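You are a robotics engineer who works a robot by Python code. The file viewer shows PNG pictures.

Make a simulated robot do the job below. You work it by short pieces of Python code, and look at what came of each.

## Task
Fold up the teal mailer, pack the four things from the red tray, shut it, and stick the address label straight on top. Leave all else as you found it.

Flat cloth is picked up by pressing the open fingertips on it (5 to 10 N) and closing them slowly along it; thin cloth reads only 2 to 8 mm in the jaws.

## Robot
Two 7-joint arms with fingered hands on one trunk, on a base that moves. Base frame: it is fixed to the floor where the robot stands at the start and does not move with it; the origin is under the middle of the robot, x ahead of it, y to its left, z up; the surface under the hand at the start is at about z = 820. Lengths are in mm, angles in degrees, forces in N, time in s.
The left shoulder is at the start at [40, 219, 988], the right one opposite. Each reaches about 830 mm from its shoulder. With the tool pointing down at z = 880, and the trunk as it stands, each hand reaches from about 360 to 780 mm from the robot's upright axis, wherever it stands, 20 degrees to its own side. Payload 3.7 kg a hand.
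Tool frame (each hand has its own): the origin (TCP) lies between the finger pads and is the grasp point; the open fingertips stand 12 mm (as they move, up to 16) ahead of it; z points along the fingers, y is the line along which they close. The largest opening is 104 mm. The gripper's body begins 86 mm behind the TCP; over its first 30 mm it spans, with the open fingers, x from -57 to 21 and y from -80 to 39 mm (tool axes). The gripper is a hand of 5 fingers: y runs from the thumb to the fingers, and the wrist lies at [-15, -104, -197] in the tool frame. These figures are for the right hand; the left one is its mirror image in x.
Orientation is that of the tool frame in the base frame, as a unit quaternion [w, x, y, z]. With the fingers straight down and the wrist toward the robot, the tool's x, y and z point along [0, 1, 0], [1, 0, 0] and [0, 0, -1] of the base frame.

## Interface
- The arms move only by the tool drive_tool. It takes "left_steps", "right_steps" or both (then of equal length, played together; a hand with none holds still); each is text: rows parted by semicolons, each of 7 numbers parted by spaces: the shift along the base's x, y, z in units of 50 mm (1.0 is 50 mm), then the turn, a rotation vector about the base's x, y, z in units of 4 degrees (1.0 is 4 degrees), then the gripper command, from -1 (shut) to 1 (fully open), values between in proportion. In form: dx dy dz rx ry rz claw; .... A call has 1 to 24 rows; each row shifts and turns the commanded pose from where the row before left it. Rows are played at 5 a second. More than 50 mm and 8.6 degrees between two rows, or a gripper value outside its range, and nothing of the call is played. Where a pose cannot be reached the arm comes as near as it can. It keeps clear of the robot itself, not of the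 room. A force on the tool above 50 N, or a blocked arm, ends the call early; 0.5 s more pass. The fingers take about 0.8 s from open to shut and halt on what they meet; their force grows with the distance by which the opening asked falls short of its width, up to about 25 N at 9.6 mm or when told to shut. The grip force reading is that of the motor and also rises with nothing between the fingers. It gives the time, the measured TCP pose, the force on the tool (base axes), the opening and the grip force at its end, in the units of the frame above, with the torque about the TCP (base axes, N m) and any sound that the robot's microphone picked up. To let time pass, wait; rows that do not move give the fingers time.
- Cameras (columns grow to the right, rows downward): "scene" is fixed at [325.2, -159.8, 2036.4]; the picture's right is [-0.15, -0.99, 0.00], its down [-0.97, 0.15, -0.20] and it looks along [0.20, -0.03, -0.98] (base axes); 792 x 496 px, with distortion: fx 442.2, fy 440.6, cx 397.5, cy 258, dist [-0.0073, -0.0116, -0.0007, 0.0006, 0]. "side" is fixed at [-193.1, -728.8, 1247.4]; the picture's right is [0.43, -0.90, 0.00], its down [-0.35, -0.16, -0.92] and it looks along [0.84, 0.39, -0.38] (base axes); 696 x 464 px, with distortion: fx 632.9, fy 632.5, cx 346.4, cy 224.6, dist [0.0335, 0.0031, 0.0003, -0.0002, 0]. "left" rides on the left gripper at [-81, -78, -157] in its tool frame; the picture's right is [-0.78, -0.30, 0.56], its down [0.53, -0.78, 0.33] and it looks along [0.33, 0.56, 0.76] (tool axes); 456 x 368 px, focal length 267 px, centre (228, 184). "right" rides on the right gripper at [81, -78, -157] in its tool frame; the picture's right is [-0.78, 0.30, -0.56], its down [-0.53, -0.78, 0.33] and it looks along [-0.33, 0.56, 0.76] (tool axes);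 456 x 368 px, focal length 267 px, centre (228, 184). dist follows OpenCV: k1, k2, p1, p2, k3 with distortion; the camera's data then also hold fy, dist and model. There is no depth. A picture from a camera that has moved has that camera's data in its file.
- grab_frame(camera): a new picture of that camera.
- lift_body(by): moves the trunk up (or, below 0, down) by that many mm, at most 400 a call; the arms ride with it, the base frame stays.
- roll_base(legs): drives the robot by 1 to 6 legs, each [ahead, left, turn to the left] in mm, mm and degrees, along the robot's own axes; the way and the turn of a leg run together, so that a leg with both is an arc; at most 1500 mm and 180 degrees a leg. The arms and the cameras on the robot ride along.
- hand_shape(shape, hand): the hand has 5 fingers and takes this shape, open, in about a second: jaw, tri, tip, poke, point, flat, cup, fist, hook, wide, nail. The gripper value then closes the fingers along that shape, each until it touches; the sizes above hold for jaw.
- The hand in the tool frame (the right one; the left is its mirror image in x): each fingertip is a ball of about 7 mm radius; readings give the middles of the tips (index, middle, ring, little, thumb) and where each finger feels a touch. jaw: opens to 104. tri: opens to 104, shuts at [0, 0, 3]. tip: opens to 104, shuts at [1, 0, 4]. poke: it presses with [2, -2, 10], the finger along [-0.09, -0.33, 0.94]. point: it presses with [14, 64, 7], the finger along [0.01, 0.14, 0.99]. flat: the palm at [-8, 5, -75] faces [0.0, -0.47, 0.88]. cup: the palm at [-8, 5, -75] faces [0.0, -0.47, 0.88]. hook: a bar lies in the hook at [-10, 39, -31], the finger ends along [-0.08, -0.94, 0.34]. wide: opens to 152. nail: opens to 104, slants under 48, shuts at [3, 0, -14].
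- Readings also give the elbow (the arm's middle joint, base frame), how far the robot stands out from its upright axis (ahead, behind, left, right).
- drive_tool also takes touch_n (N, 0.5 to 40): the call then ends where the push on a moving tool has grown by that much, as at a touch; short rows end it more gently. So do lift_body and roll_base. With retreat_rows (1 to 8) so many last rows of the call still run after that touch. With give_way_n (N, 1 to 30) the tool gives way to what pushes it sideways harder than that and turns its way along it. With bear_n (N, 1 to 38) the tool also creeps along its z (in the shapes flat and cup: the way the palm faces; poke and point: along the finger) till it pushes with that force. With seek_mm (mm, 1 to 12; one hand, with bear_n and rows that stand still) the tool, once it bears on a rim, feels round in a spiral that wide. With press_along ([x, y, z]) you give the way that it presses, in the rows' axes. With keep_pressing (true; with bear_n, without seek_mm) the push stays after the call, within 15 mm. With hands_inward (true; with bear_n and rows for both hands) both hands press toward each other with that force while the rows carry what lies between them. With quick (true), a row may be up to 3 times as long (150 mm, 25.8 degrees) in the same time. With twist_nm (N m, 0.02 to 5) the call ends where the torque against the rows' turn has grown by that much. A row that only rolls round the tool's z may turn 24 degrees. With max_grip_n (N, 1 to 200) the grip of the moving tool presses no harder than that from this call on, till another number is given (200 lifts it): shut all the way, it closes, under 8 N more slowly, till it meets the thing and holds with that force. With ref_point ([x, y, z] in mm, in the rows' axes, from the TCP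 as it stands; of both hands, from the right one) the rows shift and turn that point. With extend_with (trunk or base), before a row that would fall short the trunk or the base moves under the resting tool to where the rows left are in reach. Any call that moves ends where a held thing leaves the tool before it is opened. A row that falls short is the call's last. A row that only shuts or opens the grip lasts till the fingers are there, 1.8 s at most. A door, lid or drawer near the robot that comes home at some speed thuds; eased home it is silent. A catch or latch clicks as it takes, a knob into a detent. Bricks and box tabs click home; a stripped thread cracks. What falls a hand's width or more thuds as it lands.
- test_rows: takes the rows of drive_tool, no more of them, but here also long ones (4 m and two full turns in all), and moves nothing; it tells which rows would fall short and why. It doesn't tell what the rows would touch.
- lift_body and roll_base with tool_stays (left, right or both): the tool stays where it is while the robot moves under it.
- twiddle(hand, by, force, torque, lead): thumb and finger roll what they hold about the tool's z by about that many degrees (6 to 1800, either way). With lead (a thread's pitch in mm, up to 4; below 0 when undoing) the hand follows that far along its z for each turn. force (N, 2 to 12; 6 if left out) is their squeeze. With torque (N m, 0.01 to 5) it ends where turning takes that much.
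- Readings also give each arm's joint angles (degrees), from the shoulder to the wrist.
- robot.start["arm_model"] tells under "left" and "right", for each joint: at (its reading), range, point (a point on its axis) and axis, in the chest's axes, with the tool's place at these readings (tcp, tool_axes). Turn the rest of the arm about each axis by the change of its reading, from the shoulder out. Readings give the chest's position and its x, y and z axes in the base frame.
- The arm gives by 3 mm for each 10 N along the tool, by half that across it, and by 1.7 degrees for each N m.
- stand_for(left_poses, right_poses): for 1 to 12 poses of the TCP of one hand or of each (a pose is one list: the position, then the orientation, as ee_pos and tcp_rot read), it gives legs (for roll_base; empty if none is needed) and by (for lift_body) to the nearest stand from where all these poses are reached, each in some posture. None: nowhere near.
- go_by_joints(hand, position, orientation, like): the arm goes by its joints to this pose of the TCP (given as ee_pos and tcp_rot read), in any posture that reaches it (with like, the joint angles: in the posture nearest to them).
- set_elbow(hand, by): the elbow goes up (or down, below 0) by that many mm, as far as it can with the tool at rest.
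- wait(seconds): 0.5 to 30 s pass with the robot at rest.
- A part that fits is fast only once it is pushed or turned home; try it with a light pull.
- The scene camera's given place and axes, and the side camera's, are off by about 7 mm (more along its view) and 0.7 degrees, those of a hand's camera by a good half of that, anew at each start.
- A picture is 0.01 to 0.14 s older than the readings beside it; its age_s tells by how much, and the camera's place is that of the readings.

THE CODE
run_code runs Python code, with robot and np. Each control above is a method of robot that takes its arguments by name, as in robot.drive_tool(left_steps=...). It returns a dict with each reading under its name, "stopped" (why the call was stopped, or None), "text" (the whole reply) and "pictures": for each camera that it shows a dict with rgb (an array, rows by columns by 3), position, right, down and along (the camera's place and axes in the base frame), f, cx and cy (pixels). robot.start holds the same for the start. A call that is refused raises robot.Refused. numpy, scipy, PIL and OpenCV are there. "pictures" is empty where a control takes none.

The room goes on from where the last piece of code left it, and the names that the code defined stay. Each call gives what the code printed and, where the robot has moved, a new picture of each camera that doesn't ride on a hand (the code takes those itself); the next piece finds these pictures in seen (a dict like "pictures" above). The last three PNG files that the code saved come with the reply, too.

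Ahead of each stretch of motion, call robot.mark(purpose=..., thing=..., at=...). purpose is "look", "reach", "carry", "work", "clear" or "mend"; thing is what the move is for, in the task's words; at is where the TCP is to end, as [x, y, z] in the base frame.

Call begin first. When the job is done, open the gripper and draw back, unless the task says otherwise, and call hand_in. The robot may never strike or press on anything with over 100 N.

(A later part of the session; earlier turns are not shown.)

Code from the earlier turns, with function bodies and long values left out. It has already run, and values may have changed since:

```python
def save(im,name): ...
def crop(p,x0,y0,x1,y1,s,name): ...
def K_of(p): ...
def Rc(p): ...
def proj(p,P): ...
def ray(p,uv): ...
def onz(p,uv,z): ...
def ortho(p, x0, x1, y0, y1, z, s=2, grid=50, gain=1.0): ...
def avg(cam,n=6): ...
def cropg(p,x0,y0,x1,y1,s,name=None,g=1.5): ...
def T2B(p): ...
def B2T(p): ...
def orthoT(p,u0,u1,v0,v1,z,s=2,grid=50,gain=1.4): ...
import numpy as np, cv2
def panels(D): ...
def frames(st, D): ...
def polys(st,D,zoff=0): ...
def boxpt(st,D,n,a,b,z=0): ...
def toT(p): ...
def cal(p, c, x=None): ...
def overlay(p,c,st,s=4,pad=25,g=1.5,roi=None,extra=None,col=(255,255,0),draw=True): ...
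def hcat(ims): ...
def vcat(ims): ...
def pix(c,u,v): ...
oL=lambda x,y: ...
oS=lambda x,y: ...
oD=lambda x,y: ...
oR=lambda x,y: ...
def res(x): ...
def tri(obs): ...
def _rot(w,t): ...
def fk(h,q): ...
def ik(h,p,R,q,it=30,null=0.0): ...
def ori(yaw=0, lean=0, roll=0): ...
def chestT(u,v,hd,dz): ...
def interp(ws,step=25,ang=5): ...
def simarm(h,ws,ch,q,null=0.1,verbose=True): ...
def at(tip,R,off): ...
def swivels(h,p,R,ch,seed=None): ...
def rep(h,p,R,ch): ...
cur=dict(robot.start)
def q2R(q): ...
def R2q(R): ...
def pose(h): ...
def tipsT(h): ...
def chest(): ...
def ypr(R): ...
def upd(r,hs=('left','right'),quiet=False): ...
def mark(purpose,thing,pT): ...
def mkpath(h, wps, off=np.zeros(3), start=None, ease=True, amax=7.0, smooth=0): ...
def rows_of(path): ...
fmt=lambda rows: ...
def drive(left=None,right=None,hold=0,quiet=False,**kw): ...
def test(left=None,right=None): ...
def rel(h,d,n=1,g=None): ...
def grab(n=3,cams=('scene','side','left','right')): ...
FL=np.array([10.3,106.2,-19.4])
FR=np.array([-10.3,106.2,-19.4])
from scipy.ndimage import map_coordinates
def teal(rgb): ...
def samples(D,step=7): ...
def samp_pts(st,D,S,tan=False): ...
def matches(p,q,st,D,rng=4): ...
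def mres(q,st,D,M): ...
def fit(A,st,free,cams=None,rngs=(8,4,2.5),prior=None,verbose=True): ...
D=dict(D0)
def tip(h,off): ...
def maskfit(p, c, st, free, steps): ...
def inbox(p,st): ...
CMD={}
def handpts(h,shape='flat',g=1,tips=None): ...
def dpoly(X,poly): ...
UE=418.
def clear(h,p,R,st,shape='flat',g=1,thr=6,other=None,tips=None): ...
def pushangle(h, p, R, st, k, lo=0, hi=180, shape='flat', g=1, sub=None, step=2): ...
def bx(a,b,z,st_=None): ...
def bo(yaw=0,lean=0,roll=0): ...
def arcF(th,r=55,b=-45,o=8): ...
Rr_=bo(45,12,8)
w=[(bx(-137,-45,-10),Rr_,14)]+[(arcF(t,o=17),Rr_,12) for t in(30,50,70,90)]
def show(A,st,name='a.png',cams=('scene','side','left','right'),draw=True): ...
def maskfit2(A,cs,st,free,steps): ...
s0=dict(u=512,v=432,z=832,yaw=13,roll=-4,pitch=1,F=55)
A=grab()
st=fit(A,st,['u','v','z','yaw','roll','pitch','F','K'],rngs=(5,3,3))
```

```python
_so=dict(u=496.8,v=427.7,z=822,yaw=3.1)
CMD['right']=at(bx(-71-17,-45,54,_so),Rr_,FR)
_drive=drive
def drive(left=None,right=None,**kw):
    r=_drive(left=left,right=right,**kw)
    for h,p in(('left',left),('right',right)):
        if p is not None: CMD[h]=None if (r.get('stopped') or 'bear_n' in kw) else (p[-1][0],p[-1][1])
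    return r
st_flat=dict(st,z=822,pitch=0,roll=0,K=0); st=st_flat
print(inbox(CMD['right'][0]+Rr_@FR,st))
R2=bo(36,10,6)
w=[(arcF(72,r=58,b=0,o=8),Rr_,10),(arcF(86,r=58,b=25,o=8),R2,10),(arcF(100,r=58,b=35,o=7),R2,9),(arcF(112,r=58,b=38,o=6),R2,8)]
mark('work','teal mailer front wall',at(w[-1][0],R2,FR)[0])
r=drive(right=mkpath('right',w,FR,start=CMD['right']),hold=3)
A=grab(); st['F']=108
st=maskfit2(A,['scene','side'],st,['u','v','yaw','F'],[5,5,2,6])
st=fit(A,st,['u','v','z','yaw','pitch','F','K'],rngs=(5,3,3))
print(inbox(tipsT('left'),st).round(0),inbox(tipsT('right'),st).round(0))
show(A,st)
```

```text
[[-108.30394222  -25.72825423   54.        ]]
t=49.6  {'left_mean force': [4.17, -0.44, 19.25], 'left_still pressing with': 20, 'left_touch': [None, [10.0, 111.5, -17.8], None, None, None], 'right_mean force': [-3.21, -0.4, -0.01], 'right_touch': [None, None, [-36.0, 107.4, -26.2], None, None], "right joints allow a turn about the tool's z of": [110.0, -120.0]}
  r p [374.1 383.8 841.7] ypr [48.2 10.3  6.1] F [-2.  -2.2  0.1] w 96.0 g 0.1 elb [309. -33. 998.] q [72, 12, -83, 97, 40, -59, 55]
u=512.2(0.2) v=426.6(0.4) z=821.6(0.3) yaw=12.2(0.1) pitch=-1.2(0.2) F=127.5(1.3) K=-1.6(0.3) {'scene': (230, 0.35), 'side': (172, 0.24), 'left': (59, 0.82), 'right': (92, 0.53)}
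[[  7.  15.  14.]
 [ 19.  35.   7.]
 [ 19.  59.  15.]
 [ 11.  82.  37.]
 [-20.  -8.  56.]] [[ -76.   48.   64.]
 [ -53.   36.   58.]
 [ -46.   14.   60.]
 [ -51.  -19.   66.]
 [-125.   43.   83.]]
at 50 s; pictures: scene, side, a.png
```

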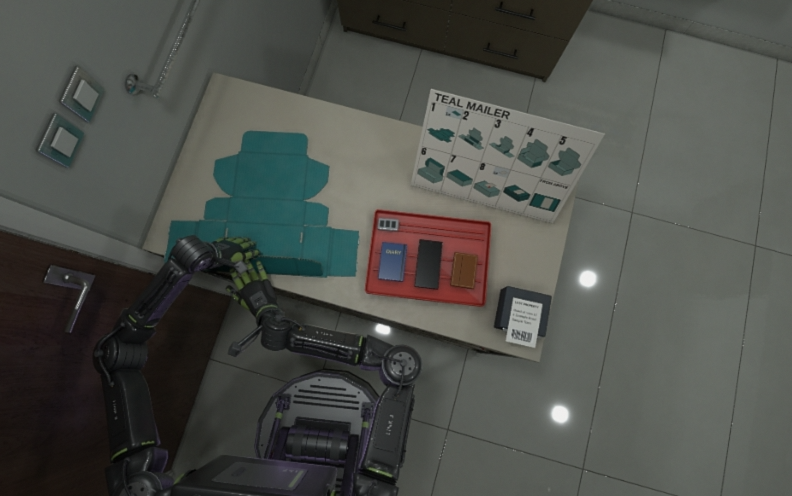

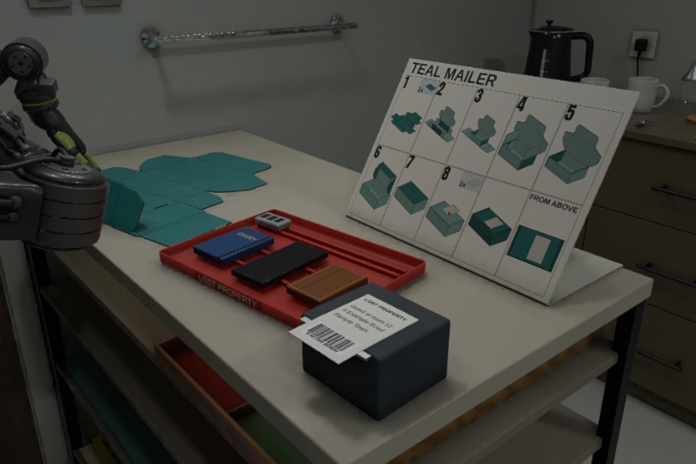

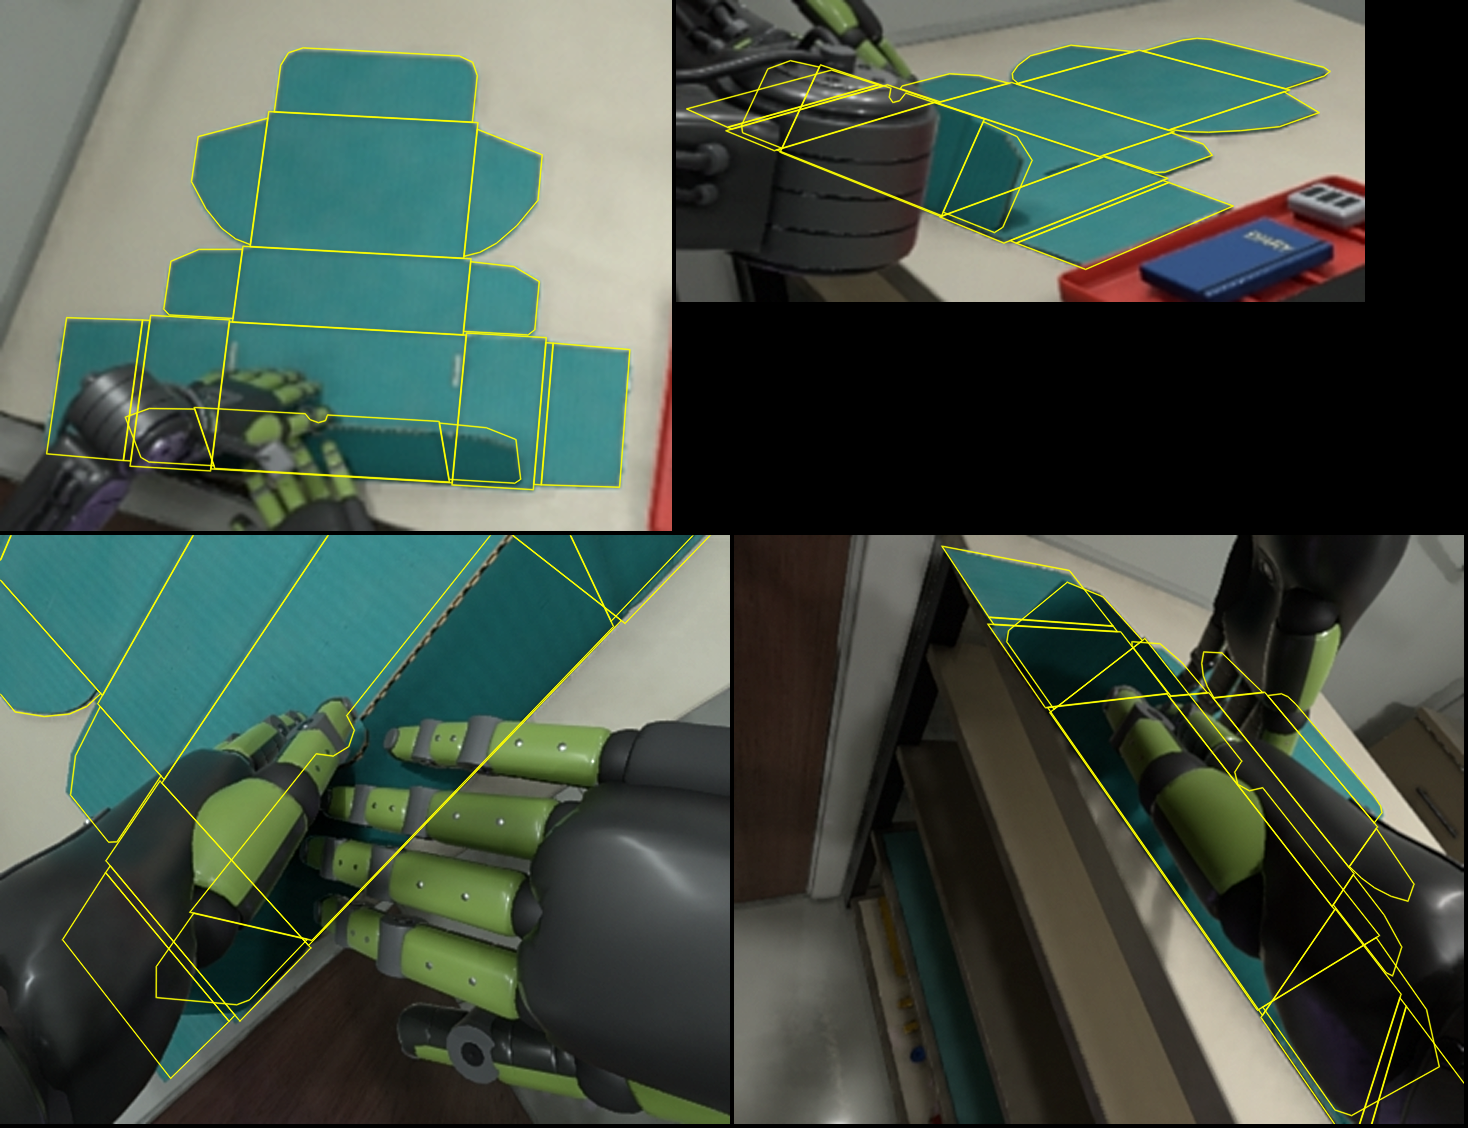

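```python
st.update(z=822,pitch=0,K=0)
w=[(bx(-85,25,60),R2,14),(bx(-118,-10,58),R2,20)]
mark('clear','teal mailer front wall',at(w[-1][0],R2,FR)[0])
r=drive(right=mkpath('right',w,FR,start=CMD['right']))
A=grab(); st['F']=90
def edgeang(A,st,k,lo,hi,cs,sub=None,step=1):
    # angle at which the panel's free edges lie best on picture edges
    S=[s for s in samples(D,4) if s[0] in (sub or [k])]; out=[]
    G={}
    for c in cs:
        g=cv2.GaussianBlur(np.log(A[c]['rgb'].astype(np.float32)+15),(0,0),0.8)
        G[c]=(cv2.Sobel(g,cv2.CV_32F,1,0),cv2.Sobel(g,cv2.CV_32F,0,1))
    Q={c:cal(A[c],c) for c in cs}; angs=np.arange(lo,hi+.1,step); res={}
    for c in cs:
        sc=[]
        for a in angs:
            X,Tn=samp_pts(dict(st,**{k:a}),D,S,True); uv=proj(Q[c],X); t=proj(Q[c],X+Tn)-uv; t/=np.linalg.norm(t,axis=1,keepdims=True)+1e-9
            gx=np.stack([map_coordinates(G[c][0][...,j],[uv[:,1],uv[:,0]],order=1) for j in range(3)],1); gy=np.stack([map_coordinates(G[c][1][...,j],[uv[:,1],uv[:,0]],order=1) for j in range(3)],1)
            n=np.linalg.norm(-gx*t[:,1:]+gy*t[:,:1],axis=1); tt=np.linalg.norm(gx*t[:,:1]+gy*t[:,1:],axis=1)
            sc.append(np.minimum(np.maximum(n-2*tt,0),1.0).mean())
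        sc=np.array(sc); res[c]=(float(angs[sc.argmax()]),round(float(sc.max()/np.median(sc)),2))
    print(k,res); return res
e=edgeang(A,st,'F',50,125,['scene','side','left','right'],sub=['F','EFr'])
st['F']=e['left'][0]
show(A,st)
```

```text
t=51.5  {'left_still pressing with': 20, 'left_touch': [None, [9.5, 109.3, -15.9], None, None, None], "right joints allow a turn about the tool's z of": [120.0, -210.0]}
  r p [322.8 323.8 842.3] ypr [48.  10.   6.2] F [0.8 0.6 0.8] w 96.0 g 0.0 elb [302. -87. 988.] q [71, 21, -84, 116, 36, -66, 62]
F {'scene': (66.0, 1.94), 'side': (84.0, 1.44), 'left': (85.0, 3.17), 'right': (63.0, 1.85)}
at 52 s; pictures: scene, side, a.png
```

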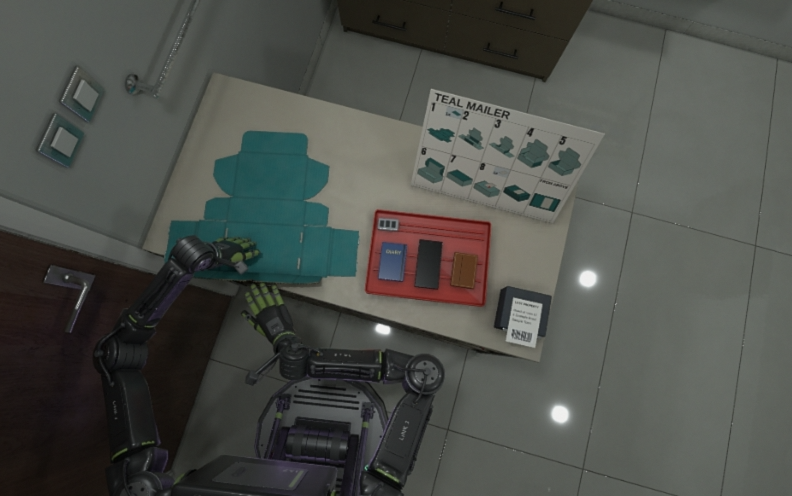

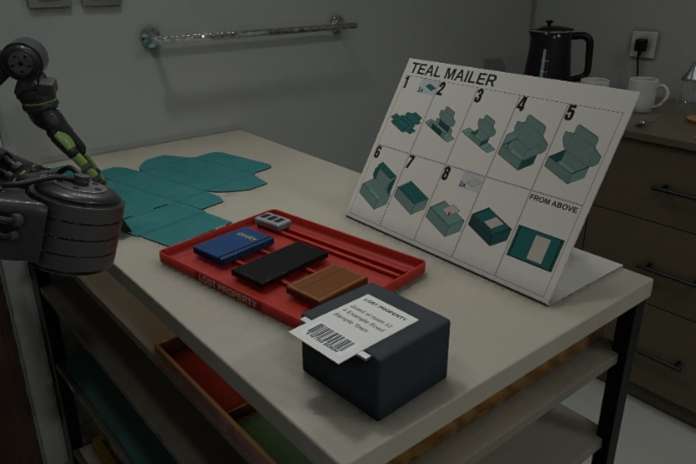

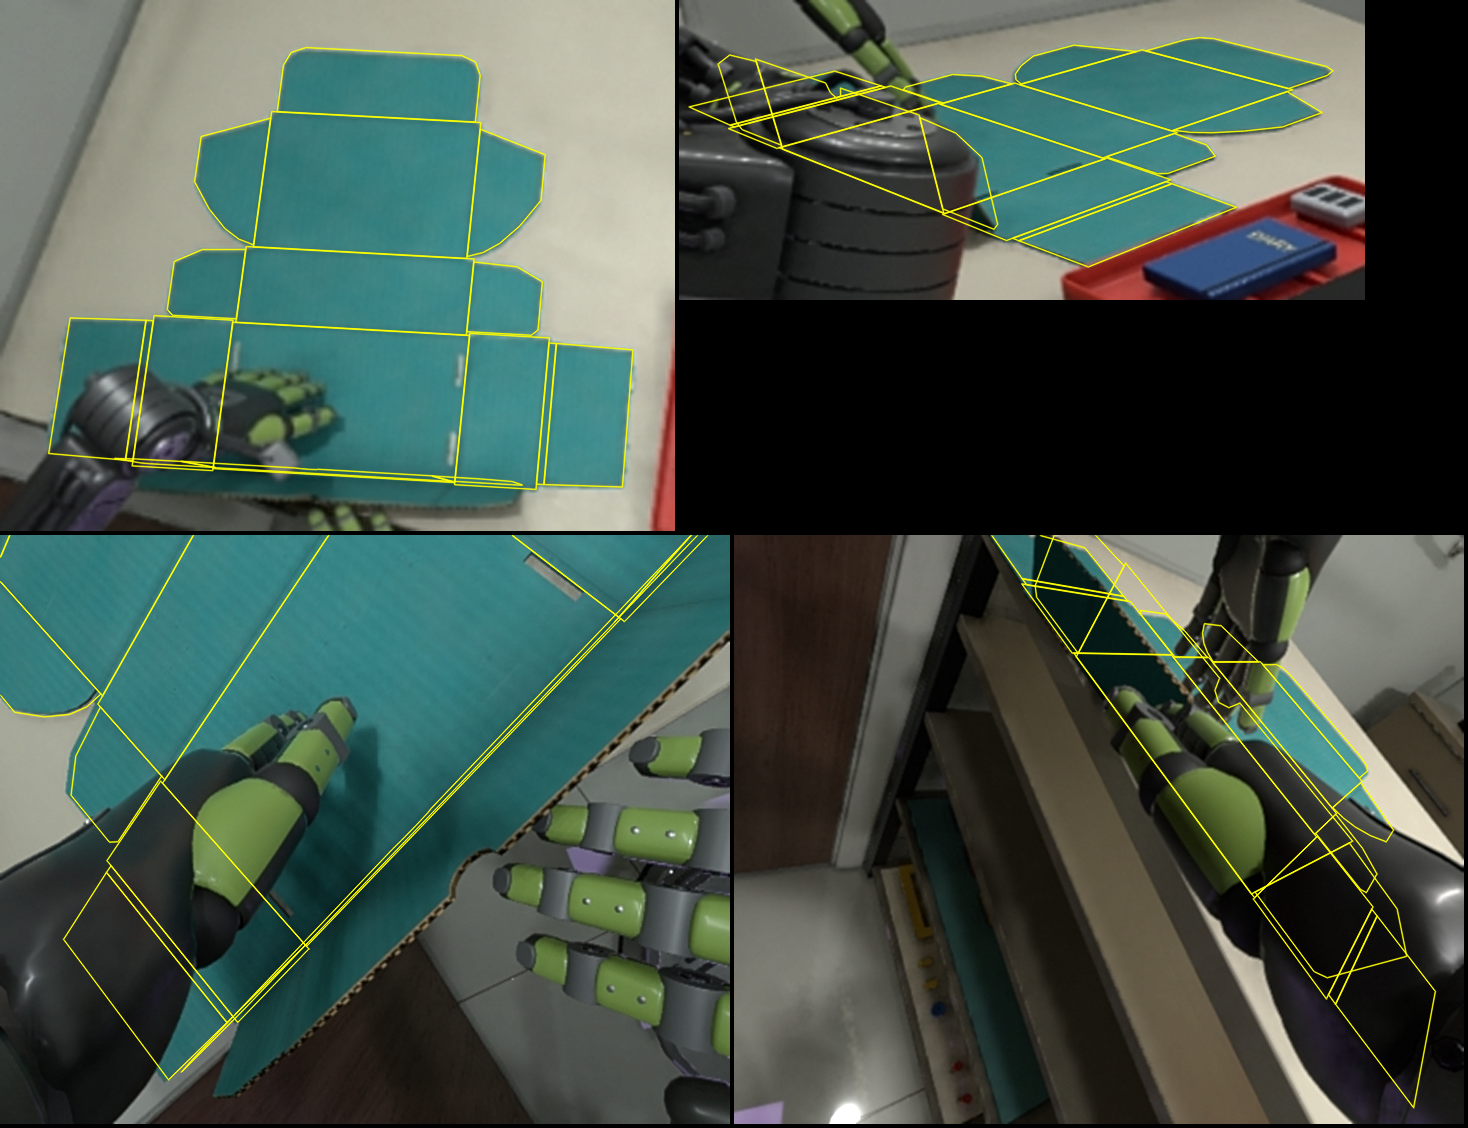

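```python
st['F']=63
t0=tip('left',FL); y_,l_,r_=ypr(pose('left')[1])
Rl=ori(y_+6,l_-17,r_)
pL=mkpath('left',[(t0,Rl,10)],FL,amax=5)
p,R=at(t0,Rl,FL); print([clear('left',p,R,dict(st,F=a),thr=8).get('F') for a in(120,130,140,150,155)])
test(left=pL)
mark('work','teal mailer front wall',pL[-1][0])
r=drive(left=pL,hold=2,bear_n=15,press_along=[0,0,-1],keep_pressing=True)
print(inbox(tipsT('left'),st).round(0))
R3=bo(30,4,4)
w=[(arcF(78,r=58,b=10,o=9),R2,16),(arcF(100,r=58,b=30,o=9),R2,14),(arcF(120,r=58,b=35,o=7),R3,12),(arcF(136,r=58,b=35,o=6),R3,9),(arcF(149,r=58,b=35,o=5),R3,7)]
pR=mkpath('right',w,FR,start=CMD['right'])
for p,R,g in pR[::2]+pR[-1:]:
    pa=pushangle('right',p,R,st,'F',hi=175,lo=55,sub=['F']); print(inbox(p+R@FR,st).round(0),pa,clear('right',p,R,dict(st,F=pa[0]+2 if pa else 60),thr=-1,other=pose('left')))
```

```text
[None, None, None, 'idx2:4', 'idx1:2']
left 5 every row is in reach
left fingertips at the last pose, as now bent (base frame): [[646.0, 190.0, 821.0], [656.0, 211.0, 810.0], [662.0, 232.0, 820.0], [665.0, 253.0, 845.0], [629.0, 165.0, 866.0]]
t=53.6  {'left_mean force': [6.0, -0.88, 25.15], 'left_still pressing with': 15, 'left_touch': [None, [8.9, 113.3, -17.5], None, None, None], 'right_mean force': [-0.39, 0.24, 0.23], 'right_touch': [None, None, [-37.7, 103.4, -22.3], None, None], "left joints allow a turn about the tool's z of": [30.0, -50.0]}
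  l p [437.7 448.  892.2] ypr [  5.2 -45.8   0.1] F [ 6.1  2.3 23.7] w 0.2 g 0.0 elb [ 219.  513. 1056.] q [82, 17, -62, 43, 69, -110, 18]
[[ 13.  14.  17.]
 [ 18.  37.   7.]
 [ 20.  59.  17.]
 [ 16.  81.  42.]
 [ -0. -13.  63.]]
[[-118.  -10.   58.]] (np.int64(61), 'F', 'ring0') {}
[[-101.    3.   55.]] (np.int64(73), 'F', 'ring0') {}
[[-80.  21.  56.]] (np.int64(93), 'F', 'ring0') {}
[[-61.  32.  56.]] (np.int64(111), 'F', 'ring0') {}
[[-42.  35.  49.]] (np.int64(127), 'F', 'ring0') {'other': 'ring0-thumb0:33'}
[[-30.  35.  40.]] (np.int64(141), 'F', 'ring0') {'other': 'ring0-idx2:23'}
[[-24.  35.  33.]] (np.int64(151), 'F', 'mid0') {'other': 'ring0-idx2:17'}
[[-24.  35.  33.]] (np.int64(151), 'F', 'mid0') {'other': 'ring0-idx2:17'}
at 54 s; pictures: scene, side
```

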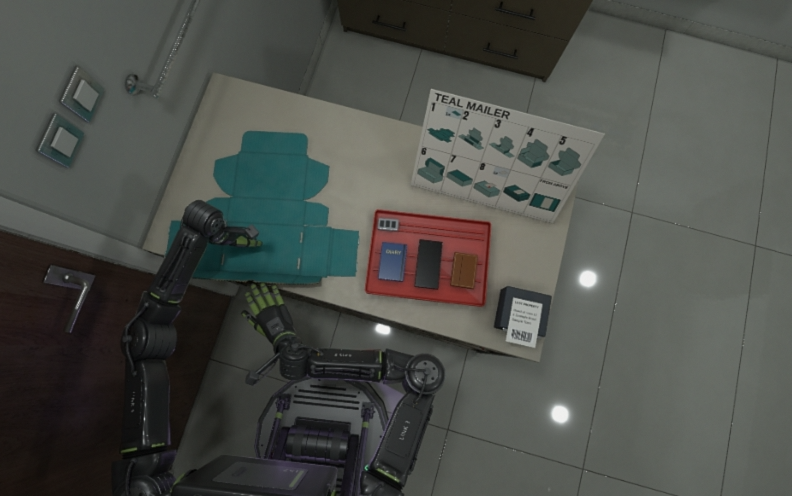

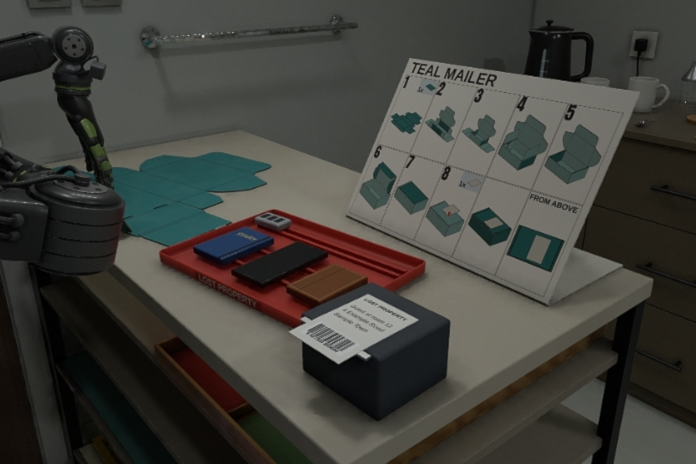

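```python
w[-1]=(arcF(152,r=58,b=35,o=5),R3,7)
pR=mkpath('right',w,FR,start=CMD['right'])
mark('work','teal mailer front wall',pR[-1][0])
r=drive(right=pR,hold=4)
A=grab(); st['F']=150
st=fit(A,st,['u','v','yaw'],cams=['scene','side'],rngs=(5,3))
e=edgeang(A,st,'F',130,170,['scene','side','left','right'],sub=['F','EFr'])
print(inbox(tipsT('right'),st).round(0))
w=[(arcF(130,r=60,b=25,o=16),R3,16),(arcF(100,r=60,b=0,o=22),R2,20),(bx(-120,-35,58),R2,20)]
mark('clear','teal mailer front wall',at(w[-1][0],R2,FR)[0])
r=drive(right=mkpath('right',w,FR,start=CMD['right']))
A=grab(); st['F']=90
e=edgeang(A,st,'F',50,125,['scene','side','left','right'],sub=['F','EFr'])
st['F']=e['right'][0]
show(A,st)
```

```text
t=57.3  {'left_mean force': [4.65, -1.43, 15.74], 'left_still pressing with': 15, 'left_touch': [None, [10.8, 111.0, -15.0], None, None, None], 'right_mean force': [-10.0, 0.32, 8.75], 'right_touch': [None, [-13.0, 111.6, -18.1], [-37.2, 104.0, -24.2], None, None], "right joints allow a turn about the tool's z of": [80.0, -90.0]}
  r p [396.1 394.5 832.1] ypr [42.9  6.2  3.6] F [-9.6 -3.8  7.4] w 96.0 g 0.0 elb [ 303.   -0. 1002.] q [74, 6, -84, 87, 42, -63, 55]
u=512.6(0.2) v=427.3(0.4) yaw=12.4(0.1) {'scene': (219, 0.21), 'side': (178, 0.19)}
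F {'scene': (137.0, 1.43), 'side': (147.0, 1.31), 'left': (141.0, 1.4), 'right': (147.0, 1.46)}
[[-47.  49.  46.]
 [-25.  36.  41.]
 [-21.  11.  45.]
 [-29. -19.  52.]
 [-96.  51.  65.]]
t=59.6  {'left_still pressing with': 15, 'left_touch': [None, [9.0, 112.1, -18.5], None, None, None], "right joints allow a turn about the tool's z of": [120.0, -210.0]}
  r p [327.  298.1 844. ] ypr [48.1 10.   5.7] F [-0.5 -0.1  0.5] w 96.0 g 0.0 elb [ 300. -116.  997.] q [71, 26, -84, 119, 37, -64, 61]
F {'scene': (80.0, 2.25), 'side': (85.0, 1.58), 'left': (78.0, 1.82), 'right': (71.0, 1.79)}
at 60 s; pictures: scene, side, a.png
```

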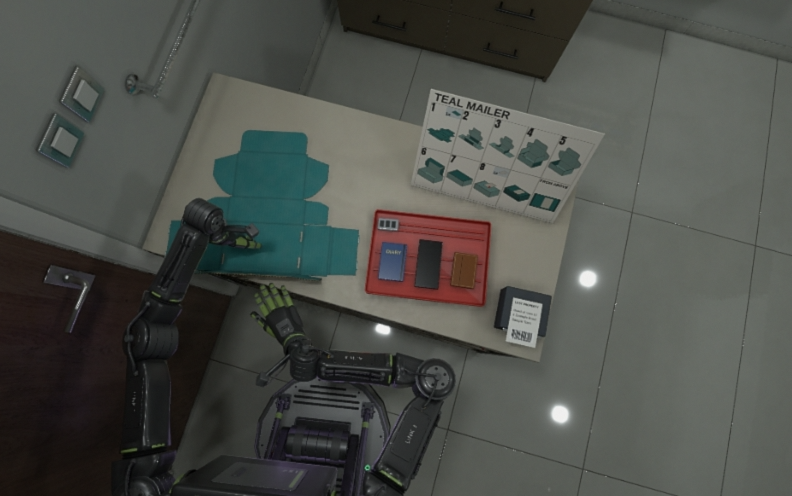

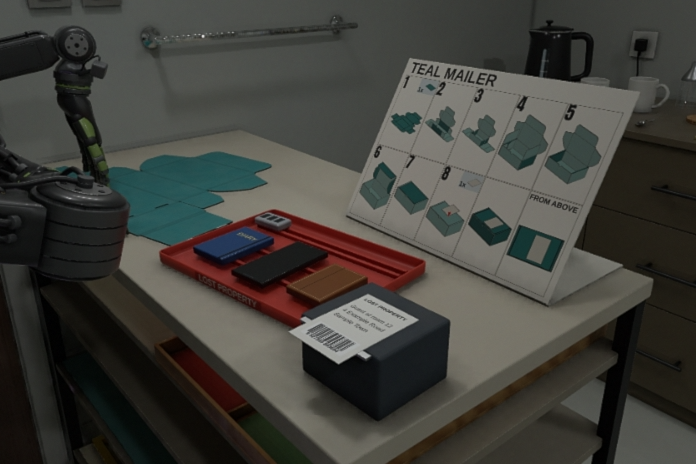

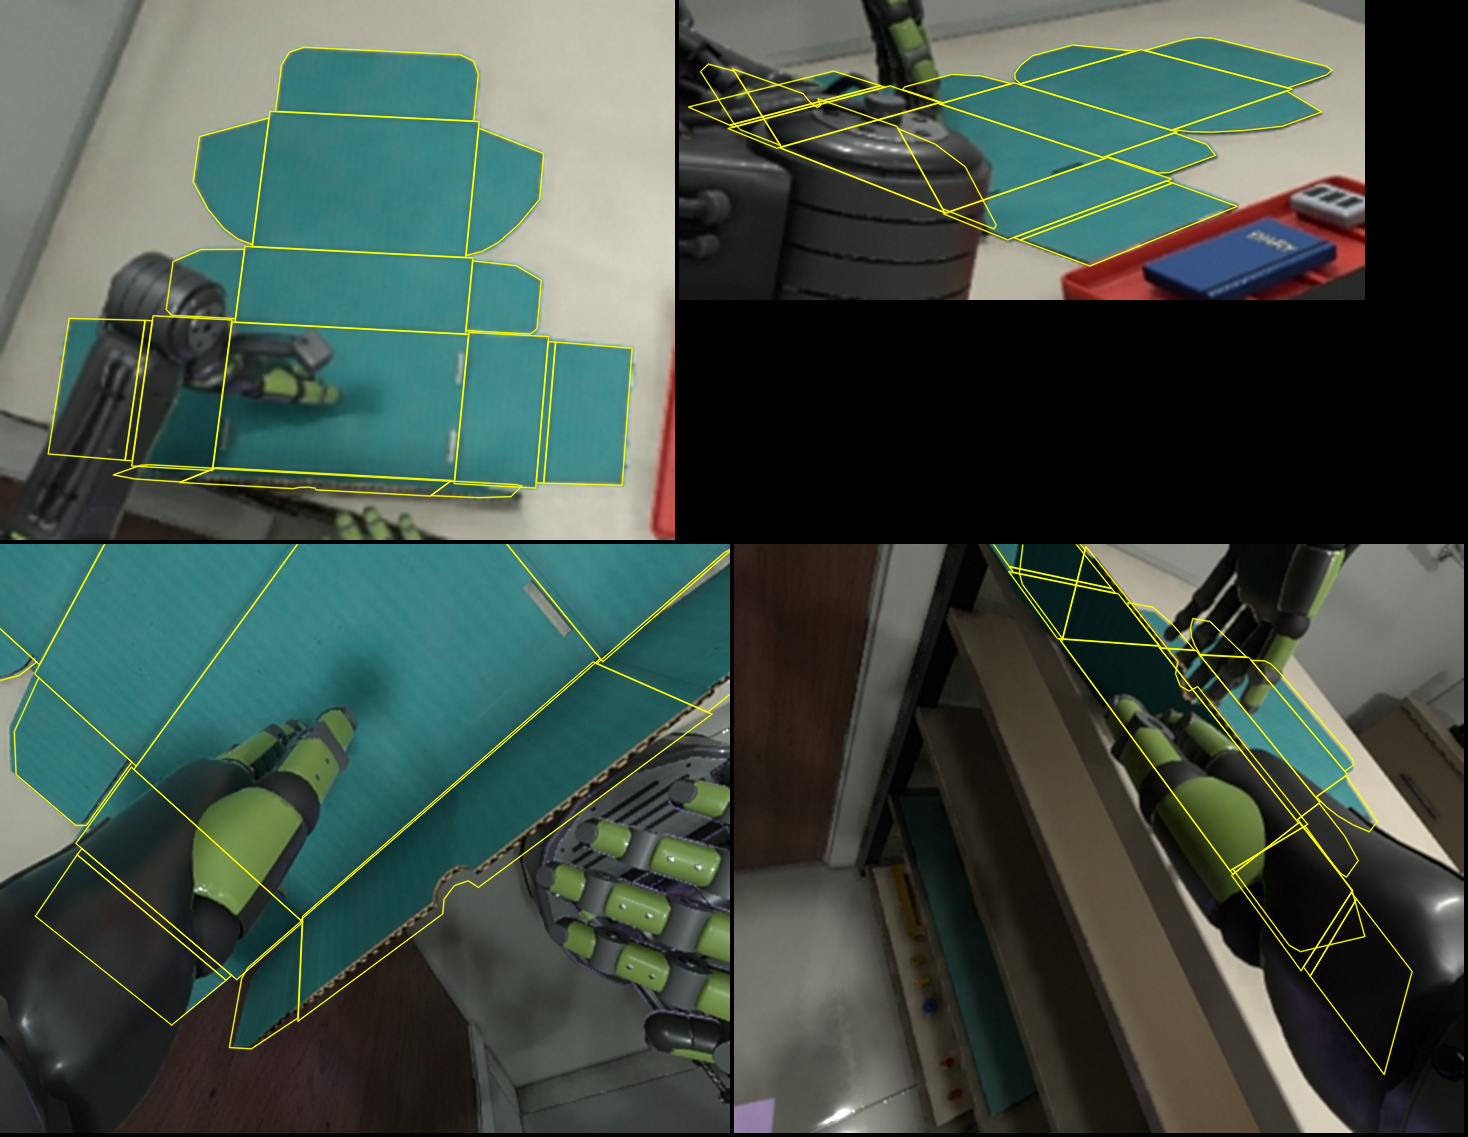

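```python
st['F']=78
t0=tip('left',FL); Ra=bo(-3,-37); Rb=ori(0,-35)
a1=bx(-25,-138,20)+[0,0,8]
wL=[(t0+[0,0,28],None,14),(a1,Ra,28),(np.array([470.,277,846]),Ra,16),(np.array([383.,291,846]),Rb,13)]
pL=mkpath('left',wL,FL,smooth=0.5)
wR=[(bx(-150,-120,70),bo(50,10,4),36),(np.array([400.,130,935]),ori(78,12),40),(np.array([520.,120,930]),ori(85,14),30)]
pR=mkpath('right',wR,FR,start=CMD['right'],smooth=1)
test(left=pL,right=pR)
for i in range(0,max(len(pL),len(pR)),2):
    l=pL[min(i,len(pL)-1)]; rr=pR[min(i,len(pR)-1)]
    print(i,(l[0]+l[1]@FL).round(0),clear('left',l[0],l[1],st,thr=3),clear('right',rr[0],rr[1],st,thr=12,other=l[:2]))
```

```text
left 20 every row is in reach
left fingertips at the last pose, as now bent (base frame): [[449.0, 90.0, 846.0], [463.0, 109.0, 837.0], [469.0, 130.0, 846.0], [469.0, 153.0, 869.0], [421.0, 71.0, 889.0]]
right 12 every row is in reach
right fingertips at the last pose, as now bent (base frame): [[499.0, -107.0, 932.0], [524.0, -108.0, 929.0], [539.0, -127.0, 932.0], [546.0, -159.0, 940.0], [453.0, -130.0, 945.0]]
0 [517. 464. 829.] {'base': 'mid0:0', 'table': 'mid0:2'} {}
2 [517. 464. 849.] {} {}
4 [517. 427. 855.] {} {}
6 [517. 373. 853.] {} {}
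8 [518. 320. 851.] {} {}
10 [506. 285. 849.] {} {}
12 [476. 278. 847.] {'F': 'lit2:-7', 'EFr': 'idx3:-7'} {}
14 [451. 280. 846.] {} {}
16 [426. 284. 846.] {} {}
18 [401. 288. 846.] {} {}
20 [383. 291. 846.] {} {}
at 60 s; pictures: scene, side
```

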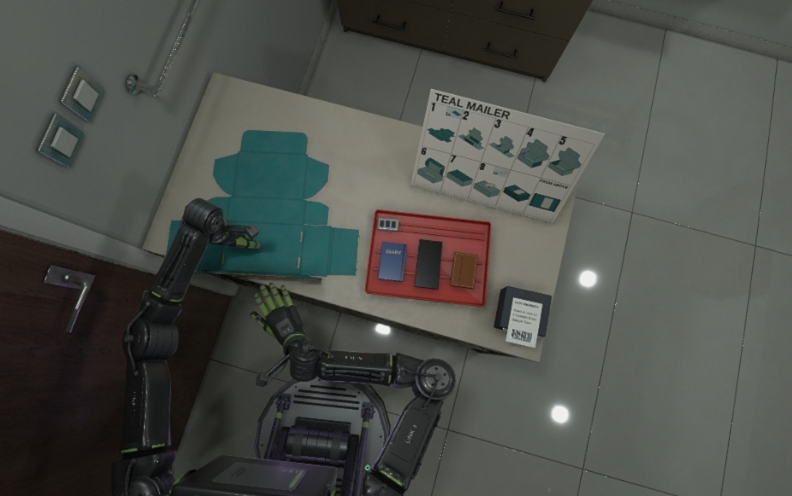

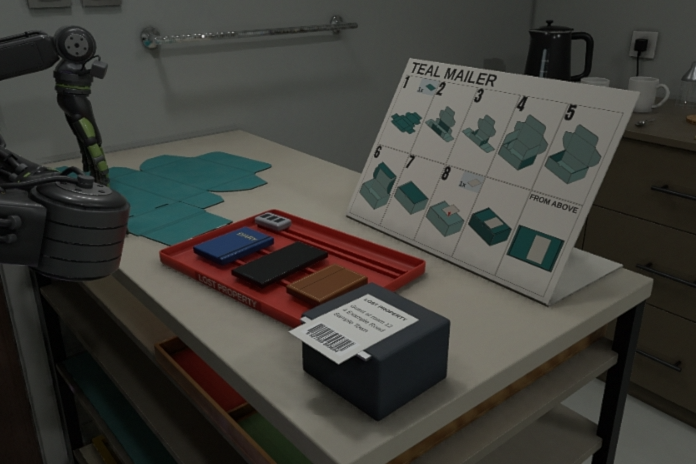

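```python
wL=[(t0+[0,0,34],None,16),(a1+[0,0,8],Ra,28),(np.array([472.,277,853]),Ra,16),(np.array([383.,291,853]),Rb,13)]
pL=mkpath('left',wL,FL,smooth=0.5)
mark('work','teal mailer',pL[-1][0])
r=drive(left=pL,right=pR)
CMD['left']=None
A=grab(); st.update(u=452,v=428,yaw=0)
st=maskfit2(A,['scene','side'],st,['u','v','yaw'],[8,8,3])
st=fit(A,st,['u','v','yaw','F'],rngs=(5,3))
print(tipsT('left').round(0),inbox(tipsT('left'),st).round(0))
show(A,st)
```

```text
t=64.7  {"left joints allow a turn about the tool's z of": [140.0, -110.0], "right joints allow a turn about the tool's z of": [220.0, -110.0]}
  l p [279.6 280.9 893.9] ypr [ -0.  -37.8  -0.3] F [ 0.7  0.2 -0.6] w 0.2 g 0.1 elb [ 198.  560. 1062.] q [84, 26, -78, 106, 88, -100, 70]
  r p [502.7  21.7 885. ] ypr [84.7 13.7  0.2] F [0.5 0.7 0.2] w 96.0 g 0.1 elb [ 241. -255. 1054.] q [78, 55, -78, 76, 128, -64, -66]
u=452.3(0.3) v=424.9(0.3) yaw=-1.9(0.1) F=75.7(1.5) {'scene': (197, 0.21), 'side': (29, 0.29), 'left': (0, None), 'right': (109, 0.25)}
[[370. 269. 853.]
 [376. 292. 844.]
 [371. 313. 854.]
 [361. 336. 875.]
 [354. 240. 897.]] [[ -78. -159.   31.]
 [ -72. -135.   22.]
 [ -78. -114.   32.]
 [ -88.  -92.   53.]
 [ -93. -188.   75.]]
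at 65 s; pictures: scene, side, a.png
```

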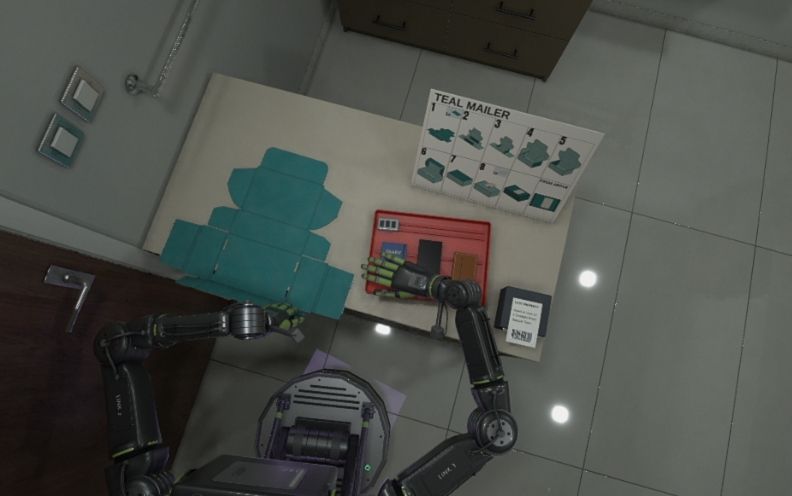

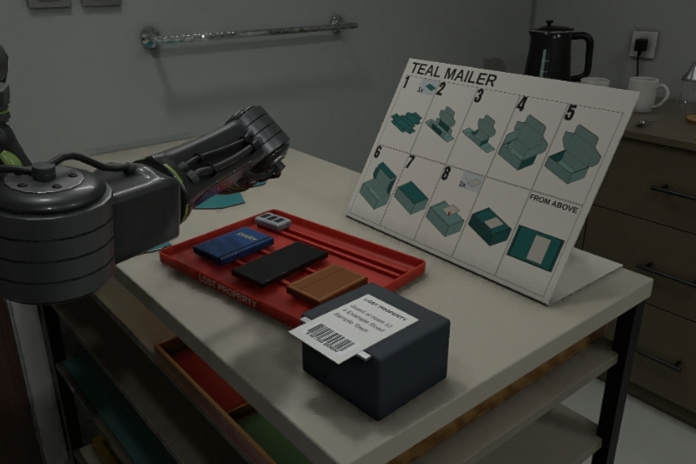

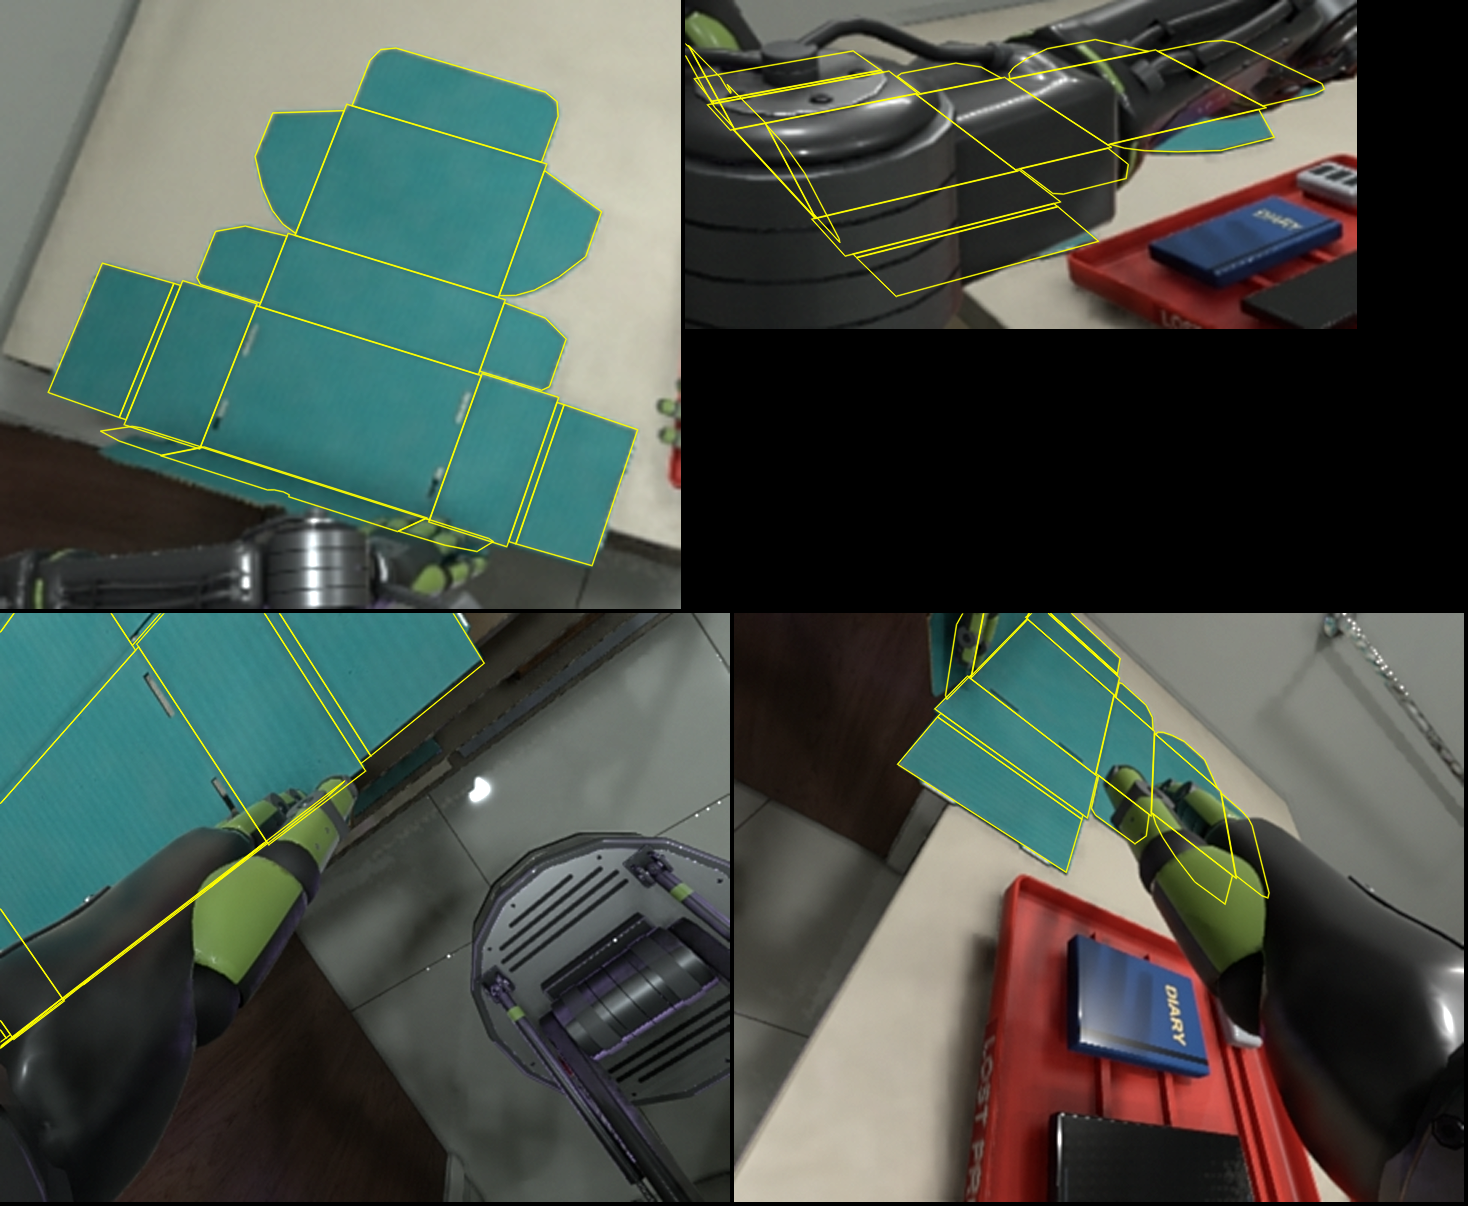

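```python
st['F']=78; st_f=dict(st)
def tilted(st,t):
    d=st['u']-UE; t_=np.radians(t); return dict(st,u=UE+d*np.cos(t_)-2*np.sin(t_),z=820+d*np.sin(t_)+2*np.cos(t_),pitch=-t,roll=t*np.radians(st['yaw'])*-1)
def contacts(h,p,R,st,k,subs,hi,lo,shape='flat',g=1,step=2):
    return {n:(lambda x:None if x is None else (int(x[0]),x[2]))(pushangle(h,p,R,st,k,lo=lo,hi=hi,sub=[n],shape=shape,g=g,step=step)) for n in subs}
stt=tilted(st,20)
for yw,ln in((75,18),(85,18)):
  print('yaw',yw)
  for a,b,z in[(150,-260,25),(158,-190,10),(165,-130,8),(168,-85,8)]:
    p,R=at(bx(a,b,z),bo(yw,ln),FR); print((a,b,z),clear('right',p,R,stt,thr=8))
print('fold')
for a,b,z,yw,ln,rl in[(168,-85,8,85,18,0),(185,-55,30,85,24,-8),(180,-35,55,85,26,-10),(160,-25,68,85,24,-8),(138,-22,65,85,20,-5),(115,-22,60,85,16,0),(95,-22,50,85,12,0),(80,-22,38,85,10,0)]:
    p,R=at(bx(a,b,z),bo(yw,ln,rl),FR); P,_,N=handpts('right'); th=inbox(p+R@P[N.index('thumb0')],st)[0].round(0)
    print((a,b,z),'thumb',th,contacts('right',p,R,st,'K',['K','L','EKr','Wr'],150,0),'wrist',(p+R@[-15,-104,-197]).round(0))
```

```text
yaw 75
(150, -260, 25) {}
(158, -190, 10) {'table': 'idx0:3'}
(165, -130, 8) {'table': 'idx0:1'}
(168, -85, 8) {'EKr': 'palm:-7', 'table': 'idx0:1'}
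yaw 85
(150, -260, 25) {}
(158, -190, 10) {'table': 'idx0:3'}
(165, -130, 8) {'table': 'idx0:1'}
(168, -85, 8) {'EKr': 'thumb4:4', 'table': 'idx0:1'}
fold
(168, -85, 8) thumb [ 113. -136.   19.] {'K': (16, 'idx2'), 'L': (14, 'mid2'), 'EKr': (46, 'thumb3'), 'Wr': (26, 'mid5')} wrist [592.  81. 934.]
(185, -55, 30) thumb [ 127. -103.   28.] {'K': (34, 'thumb1'), 'L': (28, 'idx4'), 'EKr': (46, 'thumb4'), 'Wr': (40, 'palm')} wrist [584. 104. 928.]
(180, -35, 55) thumb [121. -82.  50.] {'K': (56, 'thumb2'), 'L': (54, 'thumb2'), 'EKr': (54, 'thumb2'), 'Wr': (58, 'palm')} wrist [573. 123. 943.]
(160, -25, 68) thumb [102. -73.  66.] {'K': (72, 'thumb1'), 'L': (72, 'thumb2'), 'EKr': None, 'Wr': (76, 'thumb5')} wrist [560. 135. 966.]
(138, -22, 65) thumb [ 81. -71.  70.] {'K': (88, 'thumb1'), 'L': (88, 'thumb2'), 'EKr': None, 'Wr': (88, 'thumb5')} wrist [548. 143. 982.]
(115, -22, 60) thumb [ 60. -72.  73.] {'K': (104, 'thumb0'), 'L': (104, 'thumb0'), 'EKr': None, 'Wr': (100, 'thumb2')} wrist [541. 149. 995.]
(95, -22, 50) thumb [ 40. -71.  66.] {'K': (120, 'thumb0'), 'L': (120, 'thumb0'), 'EKr': None, 'Wr': (112, 'thumb2')} wrist [ 522.  158. 1002.]
(80, -22, 38) thumb [ 25. -71.  56.] {'K': (134, 'thumb0'), 'L': (134, 'thumb0'), 'EKr': None, 'Wr': (124, 'thumb2')} wrist [508. 164. 998.]
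at 65 s; pictures: none, as the robot has not moved
```

```python
mark('reach','teal mailer back wall',at(bx(168,-85,8),bo(85,18),FR)[0])
upd(robot.roll_base(legs=[[15,-5,14]],tool_stays='both'))
print(chest()[0])
A=grab(); st=fit(A,st,['u','v','yaw'],cams=['scene','right'],rngs=(5,3))
t0=tip('left',FL); Rl=ori(0,-41)
tg=bx(-57,-135,6)
pL=mkpath('left',[(tg+[0,0,12],Rl,10),(tg+[0,0,0],Rl,6),(tg+[-2,0,-13],Rl,3.5)],FL)
mark('work','teal mailer',pL[-1][0])
r=drive(left=pL,hold=2)
A=grab(); st_f=dict(st)
s1=maskfit2(A,['scene','right'],tilted(st,15),['u','v','yaw','pitch','z'],[4,4,2,4,3])
s1=fit(A,s1,['u','v','z','yaw','pitch','roll','K'],cams=['scene','right','side'],rngs=(5,3))
print(tipsT('left')[1],inbox(tipsT('left'),s1)[1].round(0))
show(A,s1,cams=('scene','right'))
```

```text
t=67.4  {}
  l p [279.8 282.  893.4] ypr [  0.2 -38.2  -0.2] F [0.  0.4 0.1] w 0.2 g 0.0 elb [ 161.  546. 1070.] q [86, 10, -81, 97, 88, -99, 62]
  r p [501.8  23.1 885.4] ypr [85.1 13.9  0.1] F [-0.4  0.  -0.6] w 96.0 g 0.0 elb [ 251. -278. 1072.] q [70, 81, -74, 93, 131, -58, -64]
[ -56.80604087  163.71186188 1089.2       ]
u=451.6(0.3) v=423.6(0.4) yaw=-1.9(0.1) {'scene': (195, 0.31), 'right': (111, 0.7)}
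t=69.7  {'left_mean force': [-0.6, 0.51, 3.3], 'left_touch': [None, [9.0, 114.1, -18.8], None, None, None], 'right_mean force': [0.2, -0.14, -0.18], "left joints allow a turn about the tool's z of": [110.0, -80.0]}
  l p [295.1 278.8 871.1] ypr [ -0.1 -40.4  -0.1] F [-0.3  0.5  2.6] w 0.2 g 0.0 elb [ 171.  533. 1071.] q [87, 8, -86, 90, 90, -95, 58]
u=443.1(0.3) v=424.8(0.5) z=837.9(0.5) yaw=-1.0(0.1) pitch=-30.3(0.5) roll=0.5(0.1) K=-1.8(0.5) {'scene': (191, 0.3), 'right': (152, 0.32), 'side': (80, 0.4)}
[388.77458004 289.20826569 816.95362071] [ -55. -136.    9.]
at 70 s; pictures: scene, side, a.png
```

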